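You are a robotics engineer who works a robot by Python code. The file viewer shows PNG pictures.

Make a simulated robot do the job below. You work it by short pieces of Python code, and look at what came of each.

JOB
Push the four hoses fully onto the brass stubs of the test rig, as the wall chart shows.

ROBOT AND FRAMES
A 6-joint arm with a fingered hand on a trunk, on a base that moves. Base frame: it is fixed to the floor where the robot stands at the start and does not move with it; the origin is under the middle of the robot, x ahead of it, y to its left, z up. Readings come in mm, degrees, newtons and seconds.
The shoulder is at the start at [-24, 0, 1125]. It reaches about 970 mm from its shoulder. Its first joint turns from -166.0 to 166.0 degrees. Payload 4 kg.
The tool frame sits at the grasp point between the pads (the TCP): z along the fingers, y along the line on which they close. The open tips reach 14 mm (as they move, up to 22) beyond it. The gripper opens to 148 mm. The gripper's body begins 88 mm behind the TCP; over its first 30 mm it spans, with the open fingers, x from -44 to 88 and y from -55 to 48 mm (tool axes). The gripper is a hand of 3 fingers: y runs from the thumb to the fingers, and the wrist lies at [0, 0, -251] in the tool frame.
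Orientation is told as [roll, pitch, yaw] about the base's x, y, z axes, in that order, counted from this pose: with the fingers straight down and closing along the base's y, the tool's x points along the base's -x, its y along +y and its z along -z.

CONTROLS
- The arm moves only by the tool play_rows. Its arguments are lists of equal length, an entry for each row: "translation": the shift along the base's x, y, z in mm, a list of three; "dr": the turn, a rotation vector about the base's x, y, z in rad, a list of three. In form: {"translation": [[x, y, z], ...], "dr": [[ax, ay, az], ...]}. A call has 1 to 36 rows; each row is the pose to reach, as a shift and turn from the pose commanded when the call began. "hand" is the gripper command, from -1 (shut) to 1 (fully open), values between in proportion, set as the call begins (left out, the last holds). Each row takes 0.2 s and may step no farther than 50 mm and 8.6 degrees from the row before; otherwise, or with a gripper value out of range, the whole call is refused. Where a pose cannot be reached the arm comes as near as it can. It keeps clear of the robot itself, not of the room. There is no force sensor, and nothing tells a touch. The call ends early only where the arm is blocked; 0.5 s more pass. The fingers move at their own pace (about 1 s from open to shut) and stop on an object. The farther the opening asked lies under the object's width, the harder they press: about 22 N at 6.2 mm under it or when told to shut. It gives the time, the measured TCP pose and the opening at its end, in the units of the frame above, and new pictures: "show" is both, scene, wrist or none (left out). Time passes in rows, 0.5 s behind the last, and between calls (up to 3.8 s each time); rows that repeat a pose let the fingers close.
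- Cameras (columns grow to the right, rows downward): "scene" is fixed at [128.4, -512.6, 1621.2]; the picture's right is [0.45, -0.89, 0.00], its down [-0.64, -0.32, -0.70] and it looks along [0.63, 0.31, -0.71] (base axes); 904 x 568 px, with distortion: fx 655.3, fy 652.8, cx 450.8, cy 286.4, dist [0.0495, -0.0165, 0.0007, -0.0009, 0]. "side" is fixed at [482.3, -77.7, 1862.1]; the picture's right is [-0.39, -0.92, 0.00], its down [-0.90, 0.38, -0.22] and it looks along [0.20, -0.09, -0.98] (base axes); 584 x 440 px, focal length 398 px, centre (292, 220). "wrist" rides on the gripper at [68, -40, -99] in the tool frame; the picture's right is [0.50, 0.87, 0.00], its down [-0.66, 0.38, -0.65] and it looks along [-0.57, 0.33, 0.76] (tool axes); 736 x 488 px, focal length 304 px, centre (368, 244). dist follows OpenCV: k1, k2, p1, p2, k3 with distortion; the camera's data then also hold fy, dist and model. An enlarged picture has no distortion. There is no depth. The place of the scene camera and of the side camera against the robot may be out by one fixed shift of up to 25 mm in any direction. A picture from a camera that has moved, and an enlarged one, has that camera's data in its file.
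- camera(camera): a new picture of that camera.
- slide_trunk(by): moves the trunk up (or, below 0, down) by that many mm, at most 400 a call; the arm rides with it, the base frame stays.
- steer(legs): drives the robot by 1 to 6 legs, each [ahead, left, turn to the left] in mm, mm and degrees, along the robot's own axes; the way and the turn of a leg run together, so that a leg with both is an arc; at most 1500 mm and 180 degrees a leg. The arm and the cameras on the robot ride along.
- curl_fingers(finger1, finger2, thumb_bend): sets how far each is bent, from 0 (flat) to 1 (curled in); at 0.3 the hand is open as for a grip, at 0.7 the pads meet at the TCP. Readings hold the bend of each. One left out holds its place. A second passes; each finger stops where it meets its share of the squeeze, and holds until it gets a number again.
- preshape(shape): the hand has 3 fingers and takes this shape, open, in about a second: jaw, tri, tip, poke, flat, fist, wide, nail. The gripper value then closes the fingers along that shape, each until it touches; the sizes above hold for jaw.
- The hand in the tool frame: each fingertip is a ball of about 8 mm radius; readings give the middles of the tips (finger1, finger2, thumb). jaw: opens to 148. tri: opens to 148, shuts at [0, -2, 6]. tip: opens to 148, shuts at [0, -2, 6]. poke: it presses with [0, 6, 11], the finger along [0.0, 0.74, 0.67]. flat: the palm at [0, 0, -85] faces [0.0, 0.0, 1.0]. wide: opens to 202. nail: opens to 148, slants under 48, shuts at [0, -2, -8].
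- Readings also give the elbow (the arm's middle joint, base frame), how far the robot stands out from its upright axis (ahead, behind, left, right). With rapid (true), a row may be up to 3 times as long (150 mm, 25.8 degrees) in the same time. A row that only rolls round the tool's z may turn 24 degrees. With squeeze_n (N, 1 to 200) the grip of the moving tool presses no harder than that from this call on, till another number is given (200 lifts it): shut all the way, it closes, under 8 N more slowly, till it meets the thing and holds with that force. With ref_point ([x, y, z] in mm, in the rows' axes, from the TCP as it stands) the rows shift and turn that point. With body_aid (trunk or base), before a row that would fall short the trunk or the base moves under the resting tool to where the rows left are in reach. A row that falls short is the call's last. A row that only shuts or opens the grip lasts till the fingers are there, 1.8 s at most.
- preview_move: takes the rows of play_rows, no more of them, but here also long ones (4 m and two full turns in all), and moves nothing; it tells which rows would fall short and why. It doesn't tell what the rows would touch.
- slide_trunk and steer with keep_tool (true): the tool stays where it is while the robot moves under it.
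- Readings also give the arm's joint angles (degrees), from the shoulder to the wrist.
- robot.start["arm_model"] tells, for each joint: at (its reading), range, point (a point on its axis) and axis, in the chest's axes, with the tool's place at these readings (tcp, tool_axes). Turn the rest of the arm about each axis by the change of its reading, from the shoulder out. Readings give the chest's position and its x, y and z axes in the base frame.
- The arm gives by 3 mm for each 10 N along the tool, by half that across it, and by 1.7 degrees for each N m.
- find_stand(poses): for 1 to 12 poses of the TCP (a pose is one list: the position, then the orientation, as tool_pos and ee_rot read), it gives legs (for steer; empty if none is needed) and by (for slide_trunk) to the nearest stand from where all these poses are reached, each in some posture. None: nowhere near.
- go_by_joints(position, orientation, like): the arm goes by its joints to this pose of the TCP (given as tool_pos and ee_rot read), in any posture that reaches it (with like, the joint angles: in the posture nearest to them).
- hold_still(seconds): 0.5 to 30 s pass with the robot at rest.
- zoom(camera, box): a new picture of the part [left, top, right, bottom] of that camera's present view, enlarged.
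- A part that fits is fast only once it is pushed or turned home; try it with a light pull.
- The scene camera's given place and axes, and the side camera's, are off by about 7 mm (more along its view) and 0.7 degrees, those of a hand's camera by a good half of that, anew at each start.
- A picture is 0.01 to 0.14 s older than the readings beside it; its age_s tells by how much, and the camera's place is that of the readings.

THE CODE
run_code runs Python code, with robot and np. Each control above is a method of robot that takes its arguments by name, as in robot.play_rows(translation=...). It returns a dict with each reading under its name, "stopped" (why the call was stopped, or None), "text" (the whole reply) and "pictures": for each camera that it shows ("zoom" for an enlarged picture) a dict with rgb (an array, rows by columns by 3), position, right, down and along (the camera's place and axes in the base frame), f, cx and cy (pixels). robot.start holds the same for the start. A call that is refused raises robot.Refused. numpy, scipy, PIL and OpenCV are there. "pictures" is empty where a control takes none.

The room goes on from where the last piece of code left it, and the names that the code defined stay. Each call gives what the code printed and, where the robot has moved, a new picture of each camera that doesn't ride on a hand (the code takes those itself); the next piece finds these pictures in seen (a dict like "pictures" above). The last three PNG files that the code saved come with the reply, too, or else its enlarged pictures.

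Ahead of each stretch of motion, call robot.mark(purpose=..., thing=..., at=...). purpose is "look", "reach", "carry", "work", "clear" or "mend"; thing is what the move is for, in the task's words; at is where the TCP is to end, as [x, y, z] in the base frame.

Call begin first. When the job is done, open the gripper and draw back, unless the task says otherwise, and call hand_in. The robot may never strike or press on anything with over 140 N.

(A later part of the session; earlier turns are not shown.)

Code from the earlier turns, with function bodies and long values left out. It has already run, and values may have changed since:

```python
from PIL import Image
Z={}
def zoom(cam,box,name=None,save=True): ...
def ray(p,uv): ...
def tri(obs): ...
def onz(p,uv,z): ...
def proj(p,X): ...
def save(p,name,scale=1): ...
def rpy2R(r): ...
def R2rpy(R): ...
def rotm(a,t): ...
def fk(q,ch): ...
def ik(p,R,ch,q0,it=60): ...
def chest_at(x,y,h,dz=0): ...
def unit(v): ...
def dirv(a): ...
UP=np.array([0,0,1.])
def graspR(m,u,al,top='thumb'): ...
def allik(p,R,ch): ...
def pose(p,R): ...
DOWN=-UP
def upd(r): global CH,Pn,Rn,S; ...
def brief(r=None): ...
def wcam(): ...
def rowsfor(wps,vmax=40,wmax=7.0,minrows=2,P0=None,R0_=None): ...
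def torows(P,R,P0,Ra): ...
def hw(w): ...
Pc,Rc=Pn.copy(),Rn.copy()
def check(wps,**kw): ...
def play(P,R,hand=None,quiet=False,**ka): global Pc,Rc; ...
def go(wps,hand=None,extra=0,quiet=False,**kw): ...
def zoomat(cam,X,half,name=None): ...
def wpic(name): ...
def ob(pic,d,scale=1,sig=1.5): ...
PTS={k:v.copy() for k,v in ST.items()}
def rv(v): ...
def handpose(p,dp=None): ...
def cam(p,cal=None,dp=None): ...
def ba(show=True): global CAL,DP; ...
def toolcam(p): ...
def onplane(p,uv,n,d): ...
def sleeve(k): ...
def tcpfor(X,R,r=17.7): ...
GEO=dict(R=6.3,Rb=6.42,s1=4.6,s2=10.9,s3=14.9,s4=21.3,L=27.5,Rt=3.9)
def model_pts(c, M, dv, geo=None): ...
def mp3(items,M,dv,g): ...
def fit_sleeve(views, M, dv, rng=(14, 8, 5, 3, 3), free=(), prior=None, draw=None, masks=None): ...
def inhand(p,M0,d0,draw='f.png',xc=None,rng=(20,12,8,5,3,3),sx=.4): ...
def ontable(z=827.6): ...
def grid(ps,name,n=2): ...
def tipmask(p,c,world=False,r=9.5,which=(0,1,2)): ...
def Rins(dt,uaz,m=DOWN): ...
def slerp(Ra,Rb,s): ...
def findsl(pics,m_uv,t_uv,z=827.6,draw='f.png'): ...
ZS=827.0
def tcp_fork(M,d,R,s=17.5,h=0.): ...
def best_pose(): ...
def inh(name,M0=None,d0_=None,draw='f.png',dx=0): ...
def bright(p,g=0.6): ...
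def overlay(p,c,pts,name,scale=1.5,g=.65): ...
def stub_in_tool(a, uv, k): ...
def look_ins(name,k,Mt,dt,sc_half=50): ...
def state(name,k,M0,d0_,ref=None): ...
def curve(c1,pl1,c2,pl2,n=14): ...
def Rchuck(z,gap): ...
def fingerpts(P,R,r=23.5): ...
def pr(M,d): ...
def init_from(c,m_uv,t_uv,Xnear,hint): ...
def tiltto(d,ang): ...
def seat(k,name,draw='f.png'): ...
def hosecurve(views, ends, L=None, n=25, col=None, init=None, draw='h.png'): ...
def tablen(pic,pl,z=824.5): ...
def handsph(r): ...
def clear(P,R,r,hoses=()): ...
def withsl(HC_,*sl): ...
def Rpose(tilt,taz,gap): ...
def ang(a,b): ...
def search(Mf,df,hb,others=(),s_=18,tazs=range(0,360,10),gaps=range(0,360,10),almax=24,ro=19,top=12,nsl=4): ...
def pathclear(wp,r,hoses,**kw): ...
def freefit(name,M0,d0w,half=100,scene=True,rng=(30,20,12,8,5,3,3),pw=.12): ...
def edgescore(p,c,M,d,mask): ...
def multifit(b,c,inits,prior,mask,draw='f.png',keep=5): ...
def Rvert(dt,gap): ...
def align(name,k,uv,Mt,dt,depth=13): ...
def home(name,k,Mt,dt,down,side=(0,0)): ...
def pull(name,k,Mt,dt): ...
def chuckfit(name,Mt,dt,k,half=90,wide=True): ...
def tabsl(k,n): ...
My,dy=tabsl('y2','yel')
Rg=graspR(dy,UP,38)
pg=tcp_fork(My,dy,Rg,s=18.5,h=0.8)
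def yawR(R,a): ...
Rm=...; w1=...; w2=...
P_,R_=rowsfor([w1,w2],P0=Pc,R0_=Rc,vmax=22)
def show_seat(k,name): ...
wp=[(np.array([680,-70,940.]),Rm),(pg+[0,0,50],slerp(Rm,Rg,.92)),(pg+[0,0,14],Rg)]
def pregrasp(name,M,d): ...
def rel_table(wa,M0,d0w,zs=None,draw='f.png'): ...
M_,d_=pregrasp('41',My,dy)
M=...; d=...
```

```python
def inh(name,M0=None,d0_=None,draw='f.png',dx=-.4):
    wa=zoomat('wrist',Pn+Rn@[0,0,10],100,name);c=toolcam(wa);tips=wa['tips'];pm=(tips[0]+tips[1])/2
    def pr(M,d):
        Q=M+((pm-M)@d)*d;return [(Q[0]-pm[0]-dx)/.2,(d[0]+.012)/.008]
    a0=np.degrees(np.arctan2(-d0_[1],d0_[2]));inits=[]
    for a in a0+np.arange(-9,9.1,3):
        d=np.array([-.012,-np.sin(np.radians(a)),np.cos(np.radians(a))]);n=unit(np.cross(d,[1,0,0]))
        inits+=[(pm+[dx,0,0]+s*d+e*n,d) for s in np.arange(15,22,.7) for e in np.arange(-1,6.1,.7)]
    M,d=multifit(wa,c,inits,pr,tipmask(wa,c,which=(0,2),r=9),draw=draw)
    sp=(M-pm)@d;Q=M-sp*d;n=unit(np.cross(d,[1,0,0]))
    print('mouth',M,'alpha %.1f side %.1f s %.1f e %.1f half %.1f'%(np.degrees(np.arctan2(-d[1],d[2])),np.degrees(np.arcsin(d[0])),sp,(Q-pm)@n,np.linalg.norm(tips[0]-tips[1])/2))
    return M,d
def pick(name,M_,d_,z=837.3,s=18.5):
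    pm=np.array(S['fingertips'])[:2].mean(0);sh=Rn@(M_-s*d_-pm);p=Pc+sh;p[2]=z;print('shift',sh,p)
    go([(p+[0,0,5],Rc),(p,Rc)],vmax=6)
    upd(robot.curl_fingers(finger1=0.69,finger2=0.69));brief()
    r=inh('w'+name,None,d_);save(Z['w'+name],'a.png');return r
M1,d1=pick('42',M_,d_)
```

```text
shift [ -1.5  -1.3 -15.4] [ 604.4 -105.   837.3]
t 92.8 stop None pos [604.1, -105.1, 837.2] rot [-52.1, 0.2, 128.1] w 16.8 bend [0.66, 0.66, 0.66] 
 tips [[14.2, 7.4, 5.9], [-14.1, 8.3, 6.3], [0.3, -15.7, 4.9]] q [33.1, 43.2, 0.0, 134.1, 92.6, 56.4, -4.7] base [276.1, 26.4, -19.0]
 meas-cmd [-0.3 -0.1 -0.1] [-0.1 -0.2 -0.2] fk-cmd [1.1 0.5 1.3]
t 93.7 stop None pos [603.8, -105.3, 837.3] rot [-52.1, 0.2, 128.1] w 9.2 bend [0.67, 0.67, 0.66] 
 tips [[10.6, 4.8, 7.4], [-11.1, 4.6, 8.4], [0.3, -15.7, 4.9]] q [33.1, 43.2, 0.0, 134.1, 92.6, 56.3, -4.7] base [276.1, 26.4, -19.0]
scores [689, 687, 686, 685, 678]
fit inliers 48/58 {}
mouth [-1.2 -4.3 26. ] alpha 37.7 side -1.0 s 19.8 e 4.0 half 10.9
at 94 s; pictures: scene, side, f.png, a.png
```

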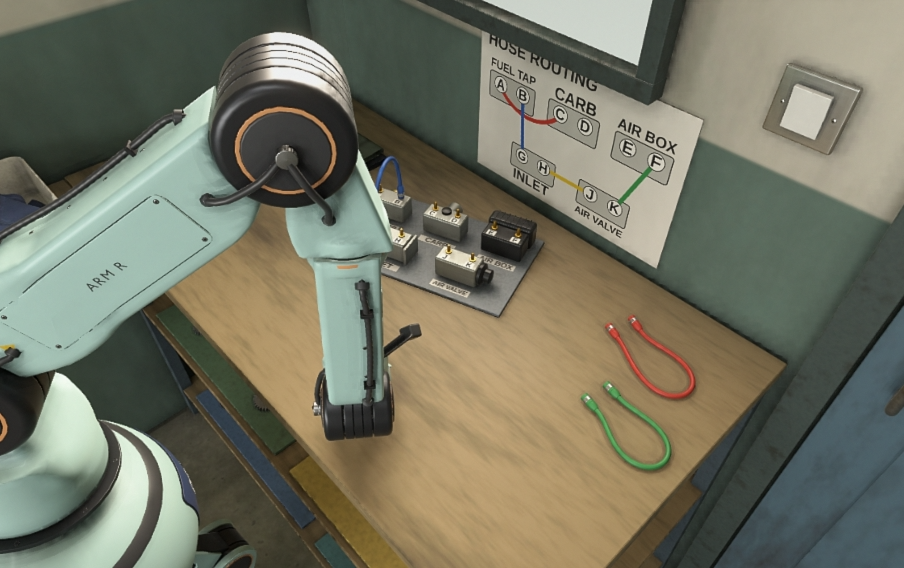

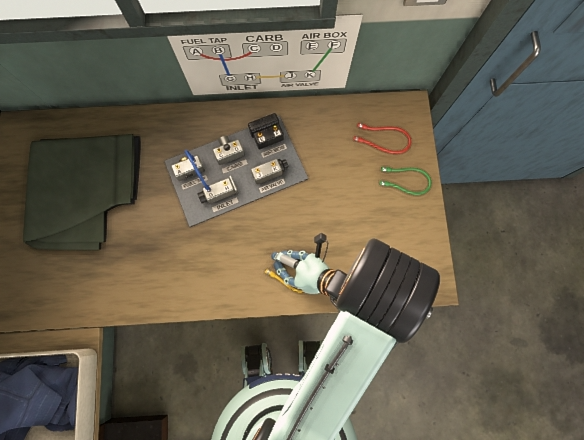

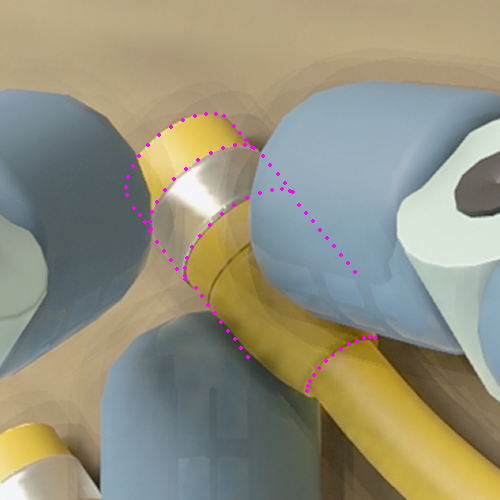

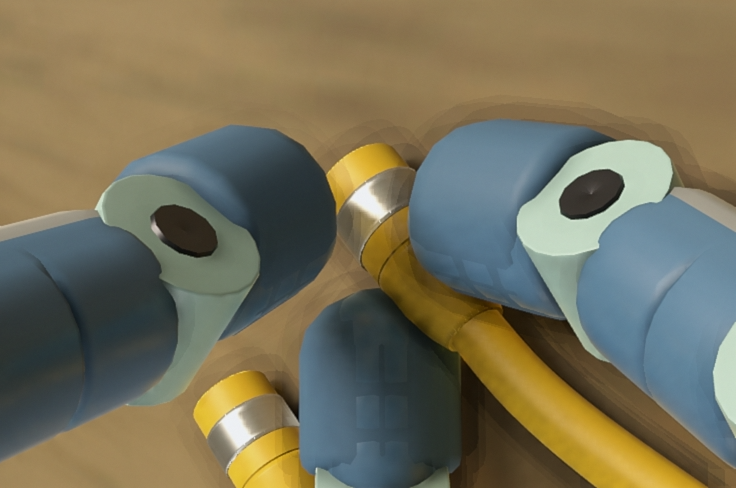

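```python
upd(robot.curl_fingers(finger1=0.666,finger2=0.666));brief()
p=Pc+[0,0,-2.4]+3.0*dy
play([p],[Rc])
upd(robot.curl_fingers(finger1=0.69,finger2=0.69));brief()
M1,d1=inh('w43',None,d1);grid([Z['w43'],Z['w16a']],'a.png')
```

```text
t 94.7 stop None pos [605.6, -104.8, 837.5] rot [-52.3, 0.2, 128.1] w 15.7 bend [0.65, 0.65, 0.66] 
 tips [[14.5, 10.3, 4.2], [-14.2, 10.1, 3.9], [0.3, -15.7, 4.9]] q [33.0, 43.2, 0.0, 134.1, 92.7, 56.5, -4.7] base [276.1, 26.4, -19.0]
t 95.3 stop None pos [607.0, -102.0, 835.3] rot [-52.0, 0.2, 128.1] w 10.0 bend [0.68, 0.68, 0.66] 
 tips [[13.6, 4.8, 5.1], [-12.8, 5.3, 4.7], [0.3, -15.7, 4.9]] q [32.5, 43.5, 0.0, 134.1, 93.4, 56.2, -5.0] base [276.1, 26.4, -19.0]
 meas-cmd [0.2 1.1 0.4] [-0.2 -0.1 -0.2] fk-cmd [0.5 1.1 0.9]
t 96.3 stop None pos [606.3, -102.9, 837.6] rot [-52.1, 0.2, 128.0] w 9.0 bend [0.67, 0.67, 0.66] 
 tips [[11.5, 4.3, 7.6], [-11.5, 5.1, 6.5], [0.3, -15.7, 4.9]] q [32.6, 43.5, 0.0, 134.1, 93.4, 56.5, -5.0] base [276.1, 26.4, -19.0]
scores [713, 712, 587, 514, 513]
fit inliers 52/56 {}
mouth [-3.  -6.  28.1] alpha 39.6 side -1.4 s 23.1 e 5.2 half 11.5
at 96 s; pictures: scene, side, f.png, a.png
```

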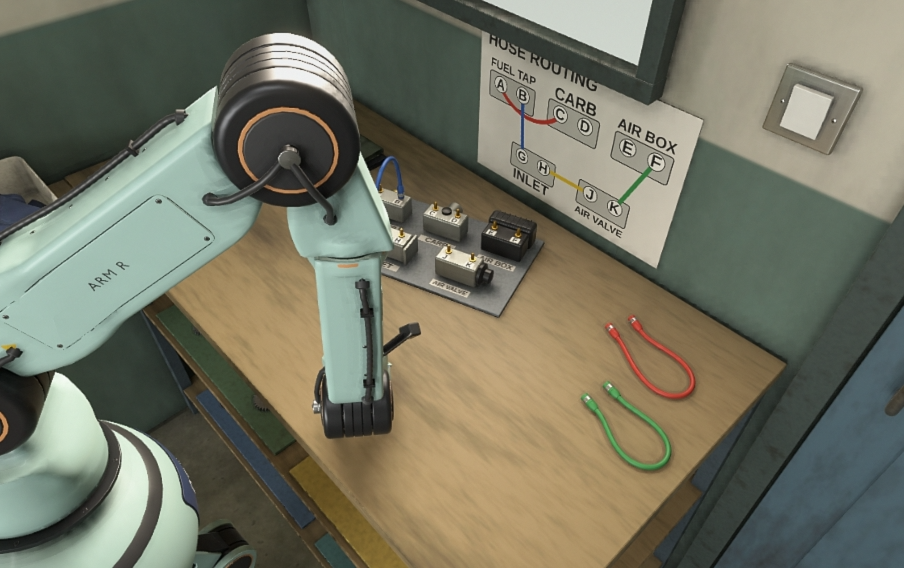

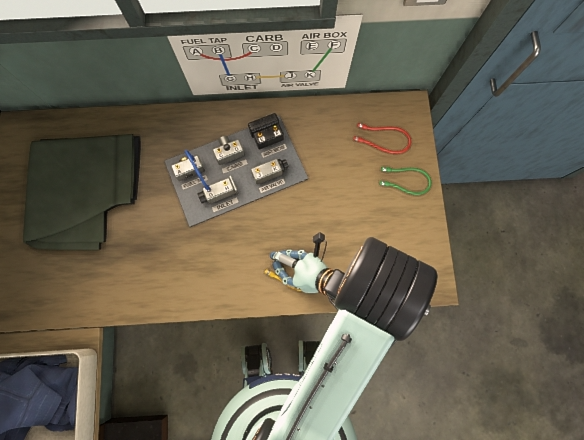

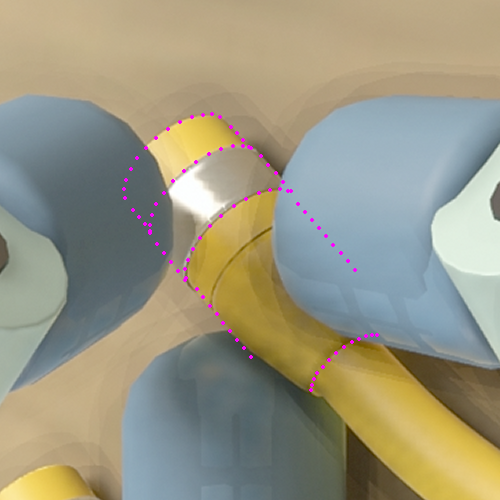

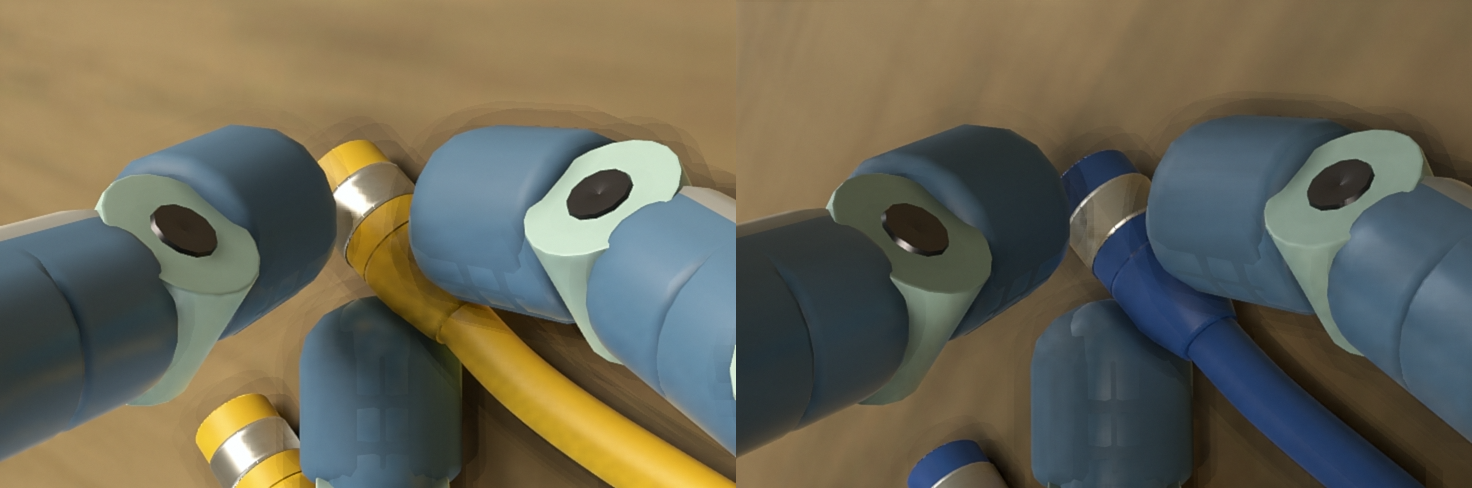

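```python
robot.mark(purpose='mend',thing='yellow hose',at=(Pc+3*dy+[0,0,2]).tolist())
p=Pc+3.2*dy;p[2]=836.8
play([Pc+[0,0,3.5],p+[0,0,2],p],[Rc]*3,hand=hw(17.5))
wa=zoomat('wrist',Pn+Rn@[0,0,10],100,'w44a')
upd(robot.curl_fingers(finger1=0.69,finger2=0.69));brief()
M1,d1=inh('w44',None,d1);grid([wa,Z['w44'],Z['w15a'],Z['w16a']],'a.png')
```

```text
t 97.4 stop None pos [608.9, -101.3, 838.0] rot [-52.1, 0.1, 128.1] w 20.4 bend [0.65, 0.65, 0.66] 
 tips [[15.3, 8.1, 4.8], [-16.2, 7.9, 5.8], [-0.7, -16.7, 5.5]] q [32.1, 43.2, 0.0, 134.2, 93.6, 56.3, -4.8] base [276.1, 26.4, -19.0]
 meas-cmd [-0.4 -0.1  1.2] [-0.  -0.1 -0.2] fk-cmd [0.1 0.9 1.2]
t 98.4 stop None pos [607.2, -102.0, 838.6] rot [-52.1, 0.1, 128.1] w 9.2 bend [0.66, 0.67, 0.66] 
 tips [[11.1, 5.1, 9.5], [-11.6, 5.1, 8.2], [-0.1, -16.2, 5.5]] q [32.2, 43.2, 0.0, 134.2, 93.6, 56.3, -4.8] base [276.1, 26.4, -19.0]
scores [683, 588, 545, 524, 418]
fit inliers 47/59 {}
mouth [-3.9 -5.4 29. ] alpha 38.8 side -4.7 s 22.6 e 4.4 half 11.4
at 98 s; pictures: scene, side, f.png, a.png
```

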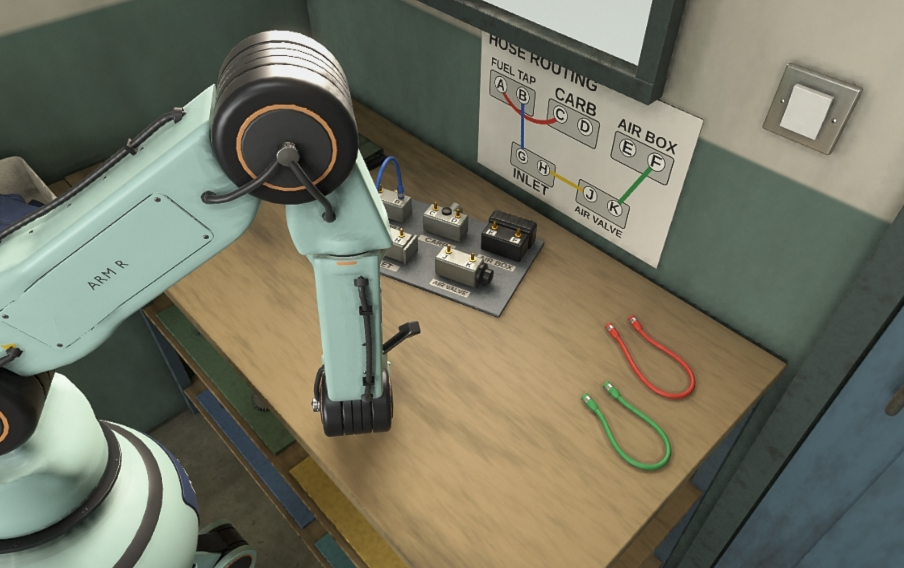

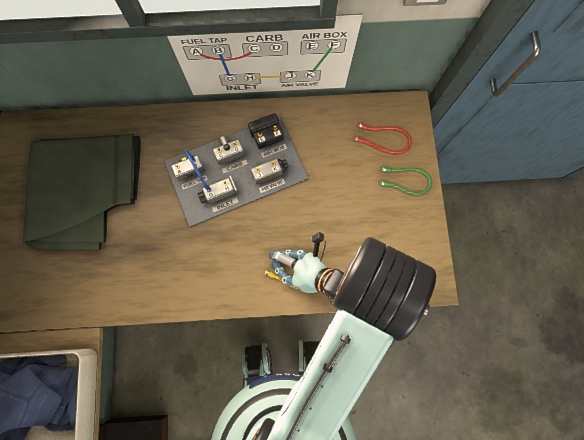

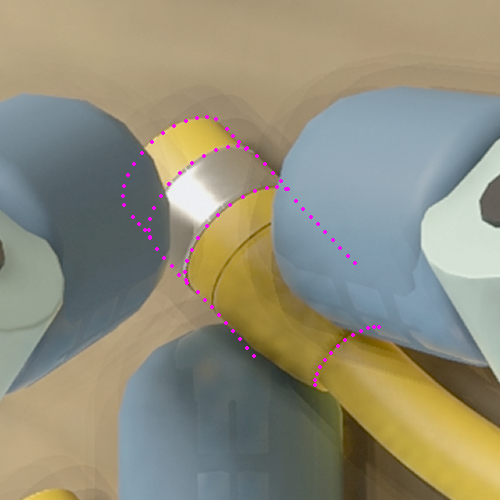

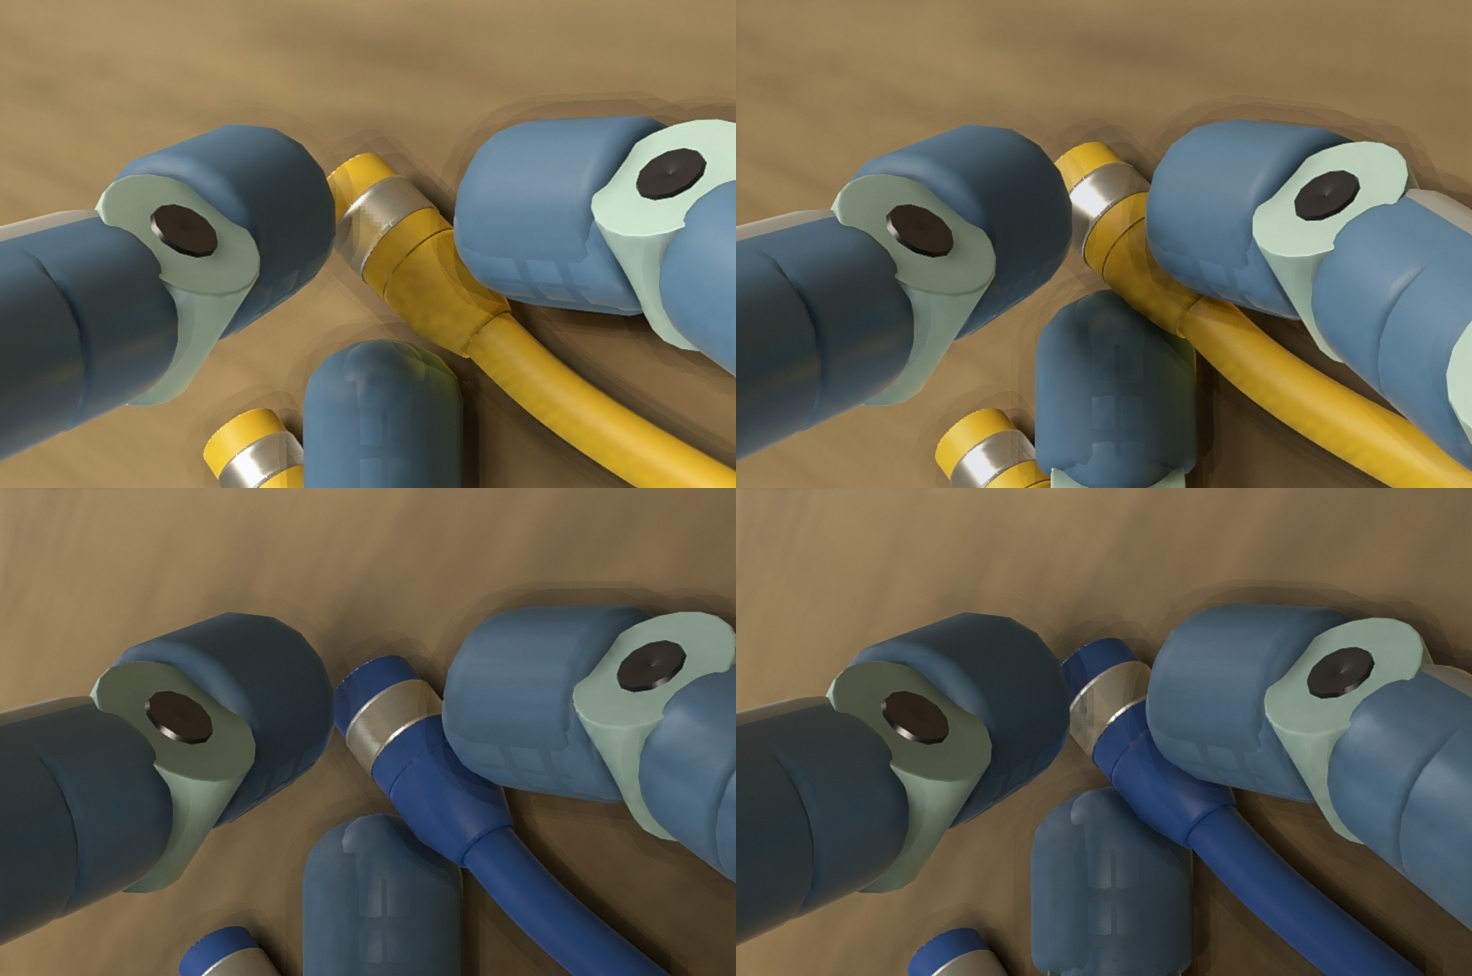

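```python
def hard(r,n=36): return list(np.repeat(np.array(r,float)/np.sqrt(n),n))
def inh(name,M0=None,d0_=None,draw='f.png',dx=-.4):
    wa=zoomat('wrist',Pn+Rn@[0,0,10],100,name);c=toolcam(wa);tips=wa['tips'];pm=(tips[0]+tips[1])/2
    def pr(M,d):
        Q=M+((pm-M)@d)*d;return hard([(Q[0]-pm[0]-dx)/.15,(d[0]+.012)/.012])
    a0=np.degrees(np.arctan2(-d0_[1],d0_[2]));inits=[]
    for a in a0+np.arange(-9,9.1,3):
        d=np.array([-.012,-np.sin(np.radians(a)),np.cos(np.radians(a))]);n=unit(np.cross(d,[1,0,0]))
        inits+=[(pm+[dx,0,0]+s*d+e*n,d) for s in np.arange(15,23.5,.7) for e in np.arange(-1,6.1,.7)]
    M,d=multifit(wa,c,inits,pr,tipmask(wa,c,which=(0,2),r=9),draw=draw)
    sp=(M-pm)@d;Q=M-sp*d;n=unit(np.cross(d,[1,0,0]))
    print('mouth',M,'alpha %.1f side %.1f s %.1f e %.1f half %.1f'%(np.degrees(np.arctan2(-d[1],d[2])),np.degrees(np.arcsin(d[0])),sp,(Q-pm)@n,np.linalg.norm(tips[0]-tips[1])/2))
    return M,d
M1,d1=inh('w44',None,d1)
robot.mark(purpose='carry',thing='yellow hose to stub J',at=(PTS['J']+[5,9,20]).tolist())
p=Pc.copy();play([p+[0,0,h] for h in(1.5,3.5,7,13,21,30)],[Rc]*6)
M1,d1=inh('w45',None,d1);grid([Z['w45'],Z['w16b']],'a.png')
```

```text
scores [557, 553, 551, 524, 522]
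fit inliers 107/123 {}
mouth [-1.6 -5.1 26.8] alpha 32.6 side -2.5 s 20.7 e 1.1 half 11.4
t 100.0 stop None pos [608.2, -100.3, 866.5] rot [-52.1, 0.1, 128.0] w 10.0 bend [0.66, 0.66, 0.66] 
 tips [[10.6, 6.2, 9.0], [-11.3, 5.7, 8.9], [-0.1, -16.2, 5.5]] q [32.5, 38.1, 0.0, 136.1, 91.2, 56.1, -0.9] base [276.1, 26.4, -19.0]
 meas-cmd [-1.1  0.9 -0.3] [-0.  -0.1 -0.3] fk-cmd [-0.6  0.9 -1. ]
scores [639, 639, 628, 619, 456]
fit inliers 118/131 {}
mouth [-2.7 -5.5 27.3] alpha 39.1 side -4.4 s 21.6 e 2.7 half 11.0
at 100 s; pictures: scene, side, f.png, a.png
```

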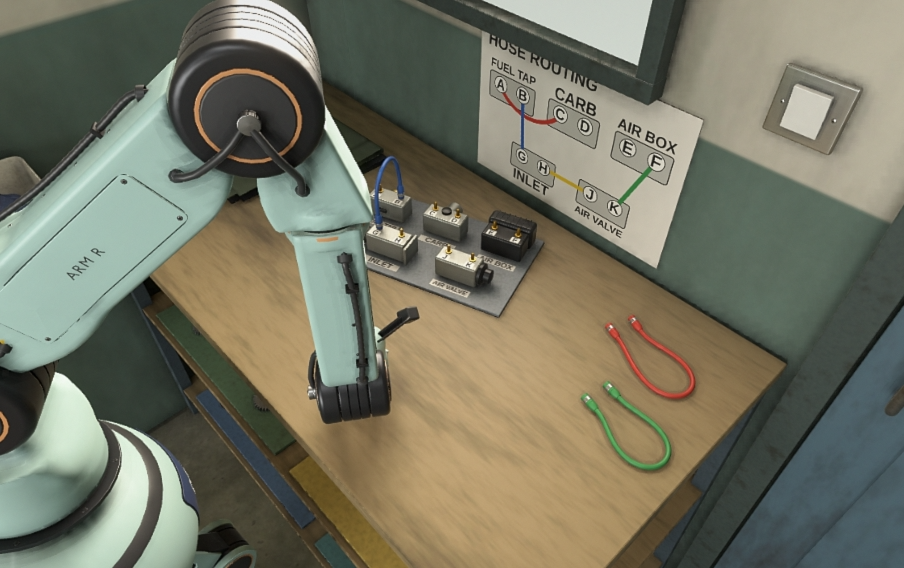

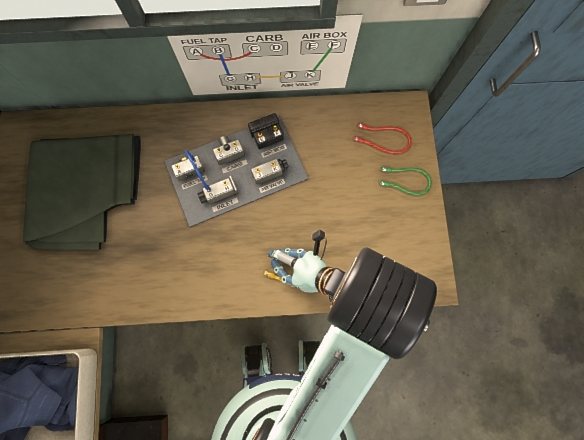

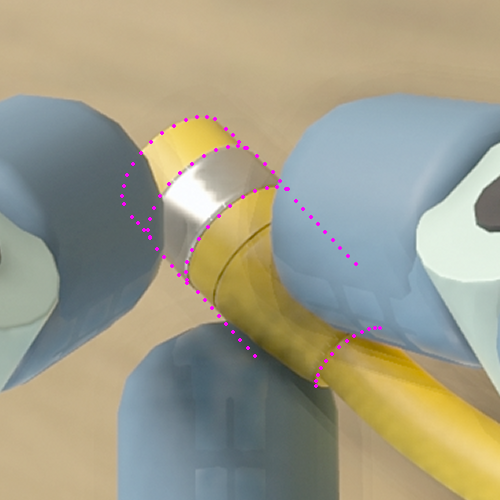

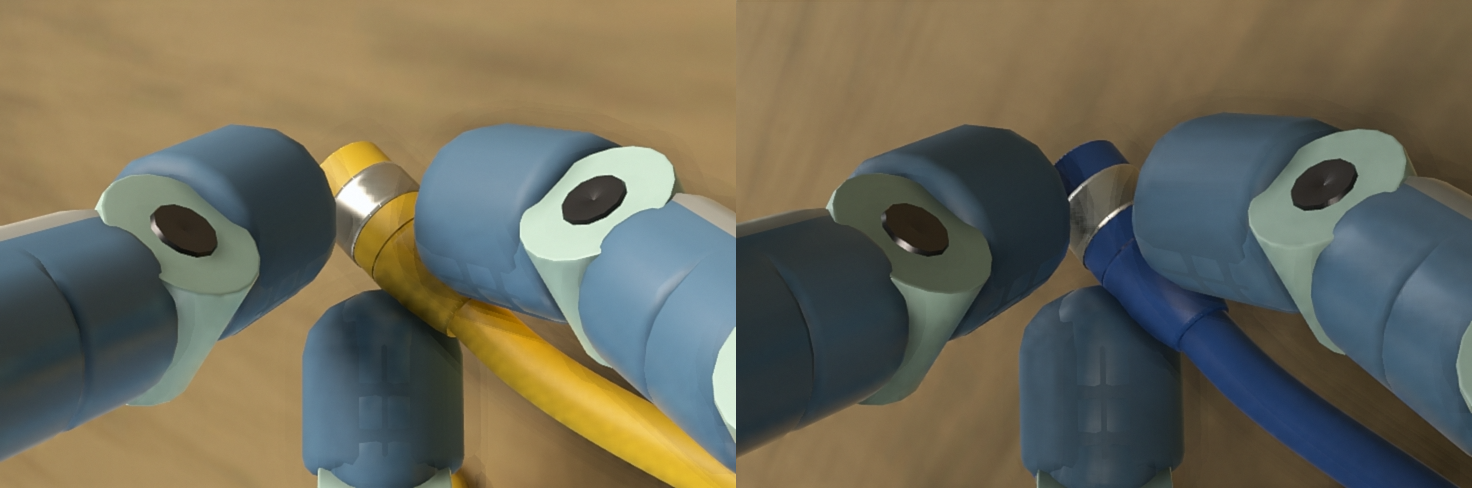

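```python
Mt,dt=M1,d1
Ri=Rins(dt,62)
pt=PTS['J']+[0,0,14]-Ri@Mt
wp=[(np.array([640,-105,945.]),slerp(Rc,Ri,.3)),(np.array([745,-118,960.]),slerp(Rc,Ri,.85)),(pt+[-12,2,14],Ri),(pt,Ri)]
hbl=np.array([[838,-4,895],[835,-4,920],[845,-3,945],[865,-1,958],[882,1,962],[900,3,958],[920,5,945],[930,6,920],[927,6,895.]])
o=check(wp,vmax=28,wmax=6);pathclear(wp,14,[hbl],vmax=28,wmax=6)
if o[:,-1].max()<1:
    go(wp,vmax=28,wmax=6,extra=1)
    M1,d1=inh('w46',None,d1)
    def stubview(name,k,Mt,dt):
        a=zoomat('wrist',Pn+Rn@(Mt+8*dt),70,'w'+name);c=toolcam(a);Bt=Rn.T@(PTS[k]-best_pose())
        overlay(a,c,[(mp3(model_pts(c,Mt,dt),Mt,dt,GEO)[0],'magenta'),(Mt+np.outer(np.arange(0,30,2.),Rn.T@DOWN),'red'),(Bt+np.outer([0,13],Rn.T@DOWN),'cyan')],'a.png',g=.8)
        q=zoomat('scene',PTS[k]+[-10,0,15],70,'s_'+name);cq=cam(q);Mw=best_pose()+Rn@Mt;dw=Rn@dt
        overlay(q,cq,[(mp3(model_pts(cq,Mw,dw),Mw,dw,GEO)[0],'magenta'),(PTS[k],'cyan')],'b.png',1.3,1);print('mouth-stub',Mw-PTS[k],dw.round(3).tolist())
    stubview('46b','J',M1,d1)
```

```text
rows 19 min [-17.3  12.3  58.7 -37.4  25.9   1.9   0. ] max [ 31.6  55.6 137.2  90.   81.  141.8   0.2] end [-17.1  55.6  58.7 -37.4  81.  136.9   0.2] maxstep [ 4.3  7.1 10.6 17.7  7.3 19.1  0.2]
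[[ 36  50  72  90 102 108 111 114 117 120 121 112 101  90  76  57  38  27  21]
 [222 216 209 203 196 187 178 169 158 144 130 115 100  85  67  51  41  38  36]]
t 104.6 stop None pos [847.7, -126.0, 920.3] rot [39.3, 4.4, 146.6] w 7.8 bend [0.69, 0.69, 0.66] 
 tips [[8.9, 5.1, 6.2], [-7.8, 5.3, 5.8], [-0.1, -16.2, 5.5]] q [-17.4, 56.2, 0.0, 57.6, -37.3, 81.7, 136.9] base [276.1, 26.4, -19.0]
 meas-cmd [1.5 1.3 0.3] [-0.1  0.1 -0. ] fk-cmd [ 2.1  2.5 -0.2]
scores [184, 176, 161, 150, 142]
fit inliers 92/98 {}
mouth [-0.6  1.2 23.2] alpha 28.5 side -2.5 s 17.1 e 4.7 half 8.4
mouth-stub [ 1.6 -1.2 21.6] [-0.077, -0.173, -0.982]
at 105 s; pictures: scene, side, f.png, a.png, b.png
```

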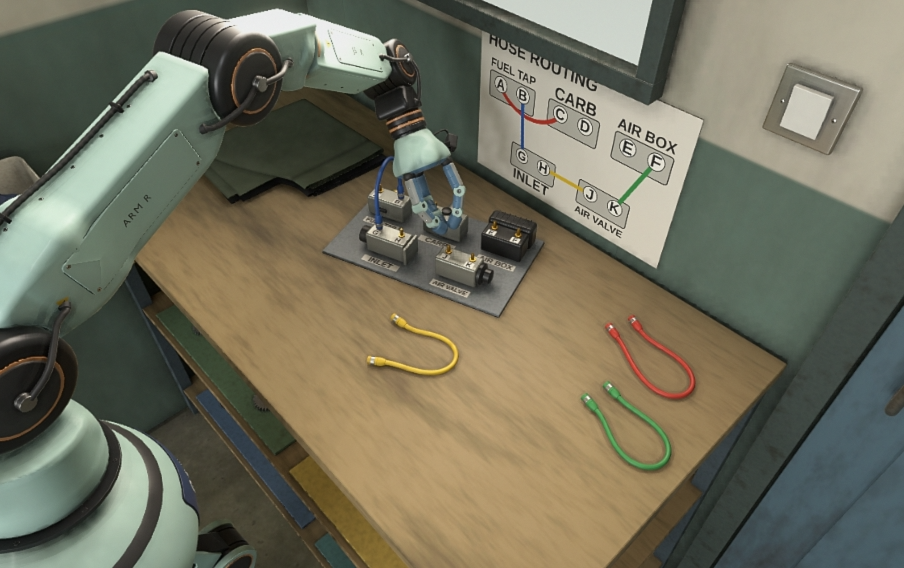

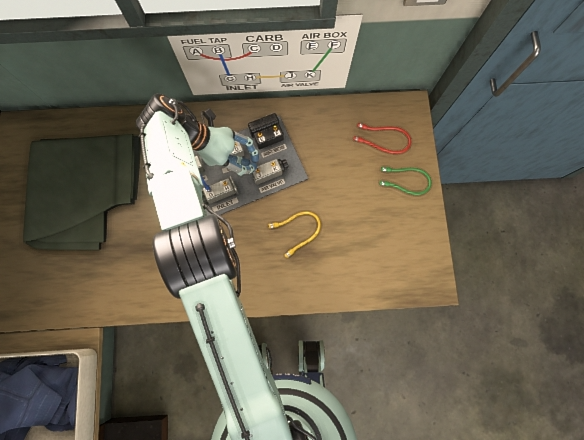

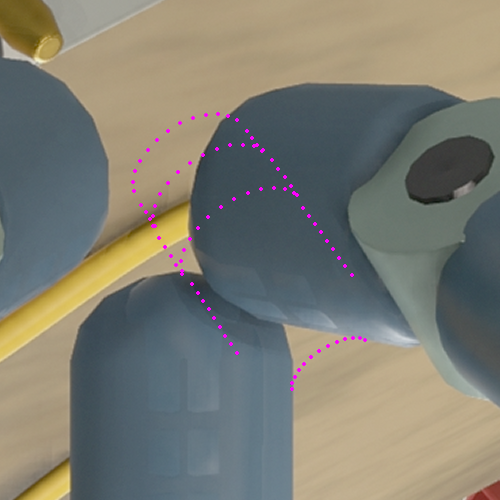

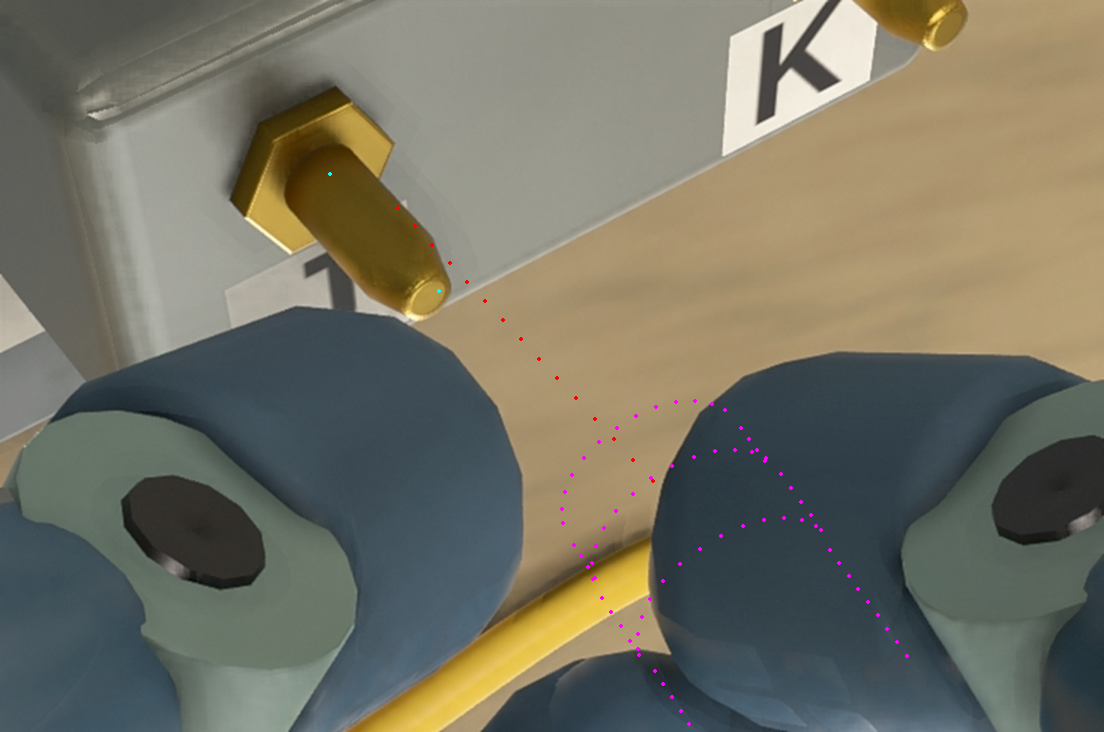

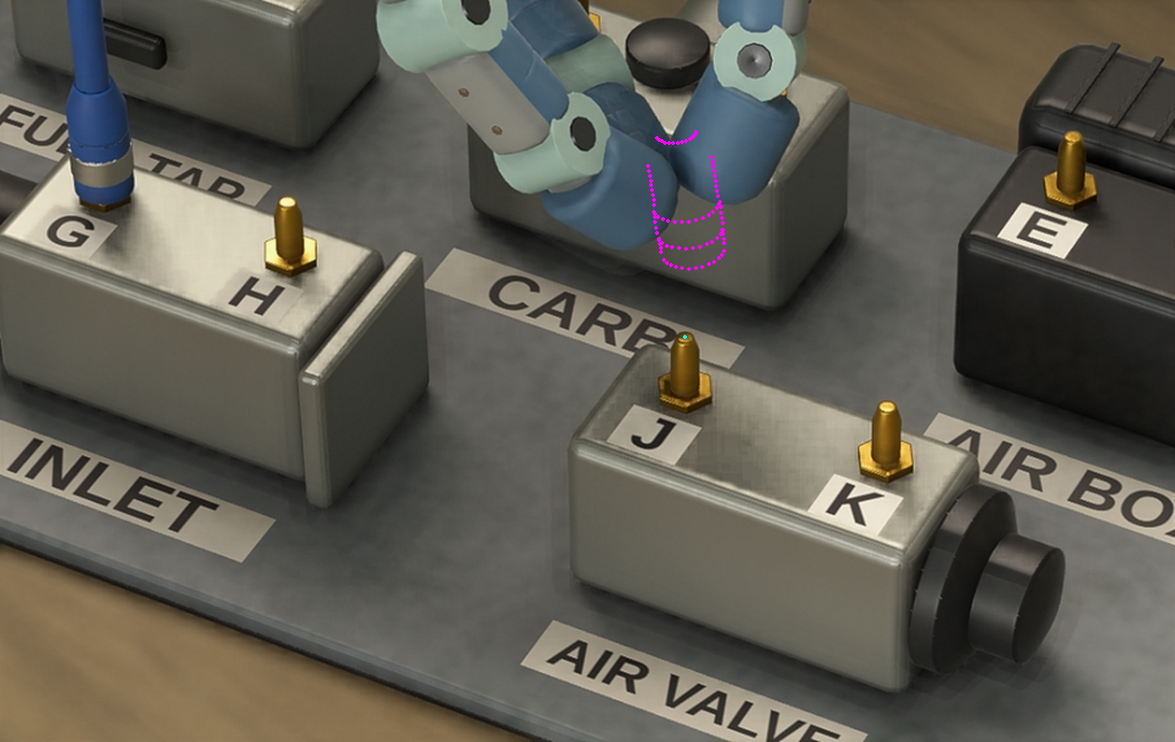

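```python
import inspect
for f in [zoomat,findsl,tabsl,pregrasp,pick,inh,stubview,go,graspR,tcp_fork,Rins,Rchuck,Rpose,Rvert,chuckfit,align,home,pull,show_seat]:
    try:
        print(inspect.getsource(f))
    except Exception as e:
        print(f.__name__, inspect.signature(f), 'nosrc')
r=robot.camera(camera='scene'); save(r['pictures']['scene']['rgb'],'sc.png') if False else None
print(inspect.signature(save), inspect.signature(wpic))
```

```text
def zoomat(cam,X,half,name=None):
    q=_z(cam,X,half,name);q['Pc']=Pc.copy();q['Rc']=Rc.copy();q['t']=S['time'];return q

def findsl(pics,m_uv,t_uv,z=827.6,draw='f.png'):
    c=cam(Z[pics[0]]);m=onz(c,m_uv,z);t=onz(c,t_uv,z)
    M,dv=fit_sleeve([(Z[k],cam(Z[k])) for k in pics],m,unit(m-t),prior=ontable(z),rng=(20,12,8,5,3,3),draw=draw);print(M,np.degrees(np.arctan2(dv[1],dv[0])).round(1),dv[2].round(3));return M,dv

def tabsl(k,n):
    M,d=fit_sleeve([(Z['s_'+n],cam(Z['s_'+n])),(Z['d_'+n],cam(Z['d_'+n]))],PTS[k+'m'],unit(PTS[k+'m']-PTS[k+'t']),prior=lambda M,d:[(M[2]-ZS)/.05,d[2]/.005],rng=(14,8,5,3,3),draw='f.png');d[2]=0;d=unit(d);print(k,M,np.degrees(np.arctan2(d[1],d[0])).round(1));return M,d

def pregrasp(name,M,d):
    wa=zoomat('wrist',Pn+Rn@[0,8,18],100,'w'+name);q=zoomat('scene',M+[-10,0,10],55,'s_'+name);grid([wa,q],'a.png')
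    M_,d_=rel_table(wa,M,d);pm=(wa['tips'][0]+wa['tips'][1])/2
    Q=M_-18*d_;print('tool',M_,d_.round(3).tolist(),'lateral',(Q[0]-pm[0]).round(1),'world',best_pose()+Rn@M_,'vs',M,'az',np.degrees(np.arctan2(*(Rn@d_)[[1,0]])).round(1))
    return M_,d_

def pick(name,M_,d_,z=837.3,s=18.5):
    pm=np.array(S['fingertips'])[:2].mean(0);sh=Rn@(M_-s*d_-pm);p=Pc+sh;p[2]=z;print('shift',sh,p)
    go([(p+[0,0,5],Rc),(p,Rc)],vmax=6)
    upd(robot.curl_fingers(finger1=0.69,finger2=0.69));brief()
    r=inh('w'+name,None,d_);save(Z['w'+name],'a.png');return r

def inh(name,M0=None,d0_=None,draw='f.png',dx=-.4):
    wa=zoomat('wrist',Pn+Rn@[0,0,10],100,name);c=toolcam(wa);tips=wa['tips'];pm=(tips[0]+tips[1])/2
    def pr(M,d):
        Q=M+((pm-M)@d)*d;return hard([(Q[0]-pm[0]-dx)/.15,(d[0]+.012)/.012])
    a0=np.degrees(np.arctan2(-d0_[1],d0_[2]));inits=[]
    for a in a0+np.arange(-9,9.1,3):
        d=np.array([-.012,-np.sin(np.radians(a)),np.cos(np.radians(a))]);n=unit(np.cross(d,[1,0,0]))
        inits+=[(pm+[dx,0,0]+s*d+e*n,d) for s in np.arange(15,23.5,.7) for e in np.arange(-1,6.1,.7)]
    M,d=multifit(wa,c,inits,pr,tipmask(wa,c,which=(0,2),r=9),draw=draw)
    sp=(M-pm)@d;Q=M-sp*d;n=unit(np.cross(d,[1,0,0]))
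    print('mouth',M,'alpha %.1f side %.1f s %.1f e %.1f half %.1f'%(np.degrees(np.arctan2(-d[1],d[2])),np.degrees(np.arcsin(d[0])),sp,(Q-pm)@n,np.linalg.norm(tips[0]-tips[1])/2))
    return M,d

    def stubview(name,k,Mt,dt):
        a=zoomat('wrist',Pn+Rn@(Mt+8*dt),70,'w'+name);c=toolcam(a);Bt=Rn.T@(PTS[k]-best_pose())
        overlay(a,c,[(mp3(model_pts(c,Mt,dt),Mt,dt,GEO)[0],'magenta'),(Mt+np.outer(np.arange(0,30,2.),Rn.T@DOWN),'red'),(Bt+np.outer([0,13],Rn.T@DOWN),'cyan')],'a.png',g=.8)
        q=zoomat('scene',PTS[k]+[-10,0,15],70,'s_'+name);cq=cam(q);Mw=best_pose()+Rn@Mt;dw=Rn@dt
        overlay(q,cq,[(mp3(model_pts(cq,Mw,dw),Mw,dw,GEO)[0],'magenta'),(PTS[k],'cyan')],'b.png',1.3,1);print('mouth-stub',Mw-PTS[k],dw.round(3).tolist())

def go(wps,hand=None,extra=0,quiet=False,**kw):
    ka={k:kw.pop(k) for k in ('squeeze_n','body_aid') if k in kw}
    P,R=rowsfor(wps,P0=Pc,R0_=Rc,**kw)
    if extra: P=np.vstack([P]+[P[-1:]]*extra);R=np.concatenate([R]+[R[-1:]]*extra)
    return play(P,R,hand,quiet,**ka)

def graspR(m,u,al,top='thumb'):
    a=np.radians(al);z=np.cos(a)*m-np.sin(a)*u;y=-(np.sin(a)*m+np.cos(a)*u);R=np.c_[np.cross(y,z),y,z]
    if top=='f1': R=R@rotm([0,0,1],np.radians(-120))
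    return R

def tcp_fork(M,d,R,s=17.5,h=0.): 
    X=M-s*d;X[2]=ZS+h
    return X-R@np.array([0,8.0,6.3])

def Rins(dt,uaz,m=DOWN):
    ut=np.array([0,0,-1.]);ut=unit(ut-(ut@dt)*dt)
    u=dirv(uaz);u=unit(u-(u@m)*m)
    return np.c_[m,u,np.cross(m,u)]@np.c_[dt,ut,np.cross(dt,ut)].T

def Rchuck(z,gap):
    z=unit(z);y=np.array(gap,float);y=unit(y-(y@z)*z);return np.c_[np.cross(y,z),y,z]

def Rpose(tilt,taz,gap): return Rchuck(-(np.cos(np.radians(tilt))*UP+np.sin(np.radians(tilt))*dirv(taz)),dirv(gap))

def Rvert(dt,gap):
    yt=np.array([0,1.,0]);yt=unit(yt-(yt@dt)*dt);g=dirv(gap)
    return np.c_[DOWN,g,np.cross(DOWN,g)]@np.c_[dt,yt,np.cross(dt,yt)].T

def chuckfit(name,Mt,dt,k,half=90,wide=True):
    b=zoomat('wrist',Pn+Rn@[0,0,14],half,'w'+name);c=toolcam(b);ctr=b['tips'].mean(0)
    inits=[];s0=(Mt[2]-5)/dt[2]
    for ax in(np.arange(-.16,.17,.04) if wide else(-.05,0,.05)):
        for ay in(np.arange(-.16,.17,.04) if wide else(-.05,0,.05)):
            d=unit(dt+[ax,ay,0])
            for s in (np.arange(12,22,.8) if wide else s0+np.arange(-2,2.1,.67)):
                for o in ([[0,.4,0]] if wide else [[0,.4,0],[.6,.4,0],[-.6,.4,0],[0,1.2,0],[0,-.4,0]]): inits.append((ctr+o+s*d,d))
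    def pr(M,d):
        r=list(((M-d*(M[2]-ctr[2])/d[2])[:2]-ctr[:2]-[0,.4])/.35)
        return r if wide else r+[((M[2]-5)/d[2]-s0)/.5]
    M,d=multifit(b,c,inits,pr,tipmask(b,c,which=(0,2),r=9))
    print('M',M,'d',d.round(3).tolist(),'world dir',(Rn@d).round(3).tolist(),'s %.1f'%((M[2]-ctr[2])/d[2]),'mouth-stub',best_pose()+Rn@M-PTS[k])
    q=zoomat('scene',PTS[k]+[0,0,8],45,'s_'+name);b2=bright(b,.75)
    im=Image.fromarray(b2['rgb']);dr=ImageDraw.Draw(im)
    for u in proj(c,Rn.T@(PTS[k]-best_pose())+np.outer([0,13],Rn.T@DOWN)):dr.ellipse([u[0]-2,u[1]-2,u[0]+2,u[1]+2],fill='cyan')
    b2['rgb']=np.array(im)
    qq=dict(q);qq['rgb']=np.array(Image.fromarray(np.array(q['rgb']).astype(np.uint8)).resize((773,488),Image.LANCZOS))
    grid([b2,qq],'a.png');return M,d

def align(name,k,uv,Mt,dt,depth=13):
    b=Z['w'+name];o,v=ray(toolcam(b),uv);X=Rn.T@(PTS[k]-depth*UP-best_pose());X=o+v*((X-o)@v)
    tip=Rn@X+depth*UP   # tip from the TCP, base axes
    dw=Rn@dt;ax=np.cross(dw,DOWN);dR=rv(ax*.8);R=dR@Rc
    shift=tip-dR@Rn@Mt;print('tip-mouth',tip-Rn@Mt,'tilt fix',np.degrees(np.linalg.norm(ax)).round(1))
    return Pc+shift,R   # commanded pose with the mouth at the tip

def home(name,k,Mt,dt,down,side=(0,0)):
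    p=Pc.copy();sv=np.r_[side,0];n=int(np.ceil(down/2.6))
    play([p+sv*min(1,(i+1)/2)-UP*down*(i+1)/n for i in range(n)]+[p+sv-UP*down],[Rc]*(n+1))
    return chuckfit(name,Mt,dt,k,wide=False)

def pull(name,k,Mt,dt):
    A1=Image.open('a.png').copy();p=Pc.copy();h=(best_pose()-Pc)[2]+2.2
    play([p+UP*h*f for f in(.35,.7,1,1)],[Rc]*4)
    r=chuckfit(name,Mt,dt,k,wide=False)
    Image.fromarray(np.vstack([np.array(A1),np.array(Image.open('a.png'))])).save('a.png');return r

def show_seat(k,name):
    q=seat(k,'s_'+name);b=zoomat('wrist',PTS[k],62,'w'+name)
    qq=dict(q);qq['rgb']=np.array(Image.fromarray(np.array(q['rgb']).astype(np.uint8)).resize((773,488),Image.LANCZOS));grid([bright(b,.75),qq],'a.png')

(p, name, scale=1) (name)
at 105 s; pictures: none, as the robot has not moved
```

```python
r=robot.camera(camera='scene');Image.fromarray(np.array(r['pictures']['scene']['rgb']).astype(np.uint8)).save('c.png')
c0=cam(r['pictures']['scene']) if False else None
Xy=np.array([720,-95,827.])
a=zoomat('scene',Xy,100,'s_y2');b=zoomat('side',Xy,100,'d_y2')
save(a,'a.png');save(b,'b.png')
```

```text
at 105 s; pictures: c.png, a.png, b.png
```

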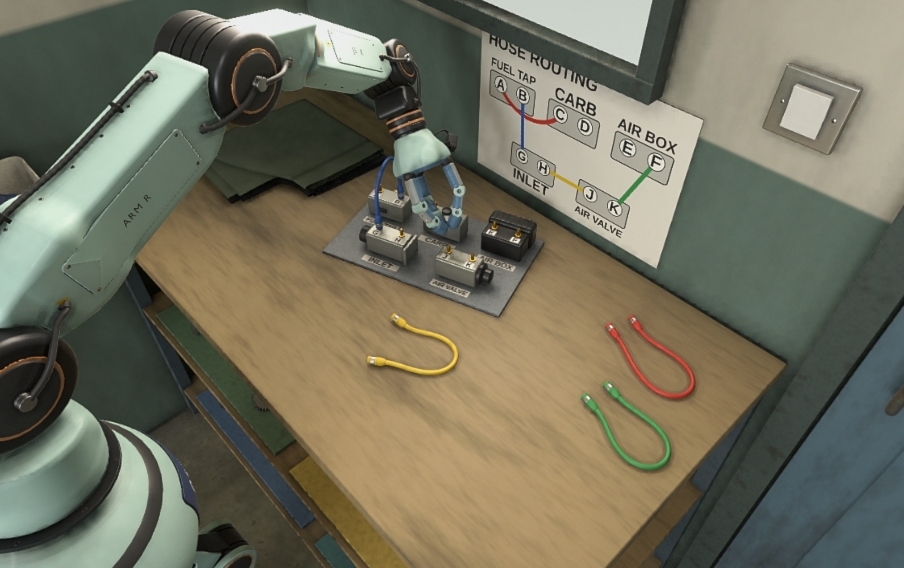

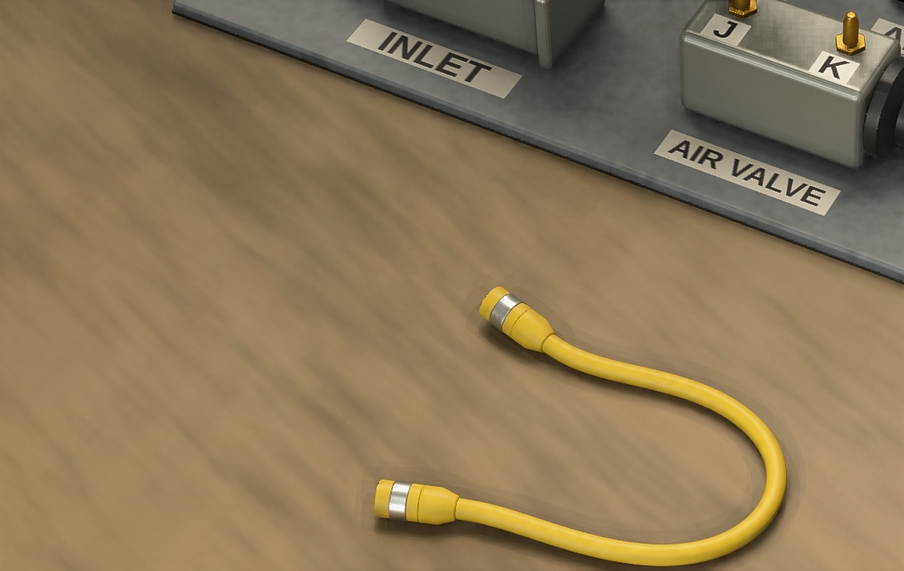

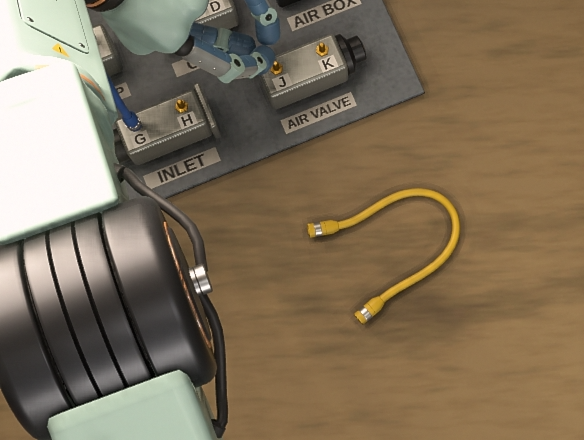

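```python
Ma,da=findsl(['s_y2','d_y2'],(487,300),(548,343),z=ZS,draw='a.png')
Mb,db=findsl(['s_y2','d_y2'],(377,499),(457,508),z=ZS,draw='b.png')
print(S['joint angles'],S['fingertips'] , Pn, R2rpy(Rn))
for nm,M,d in (('a',Ma,da),('b',Mb,db)):
    d=unit(np.r_[d[:2],0]);Rg=graspR(d,UP,38);pg=tcp_fork(M,d,Rg,15,h=.8)
    print(nm,pg,R2rpy(Rg));print(allik(pg,Rg))
```

```text
fit inliers 148/164 {}
[ 700.2 -109.7  827.3] 78.2 0.112
fit inliers 141/166 {}
[ 609.8 -120.3  825. ] 107.1 -0.021
[-17.4, 56.2, 0.0, 57.6, -37.3, 81.7, 136.9] [[8.9, 5.1, 6.2], [-7.8, 5.3, 5.8], [-0.1, -16.2, 5.5]] [ 847.7 -126.   920.3] [ 39.3   4.4 146.6]
a [ 697.2 -124.4  838. ] [-52.    0.  168.2]
Traceback (most recent call last):
  File "code82", line 6, in <module>
    print(nm,pg,R2rpy(Rg));print(allik(pg,Rg))
                                 ~~~~~^^^^^^^
TypeError: allik() missing 1 required positional argument: 'ch'
at 105 s; pictures: a.png, b.png
```

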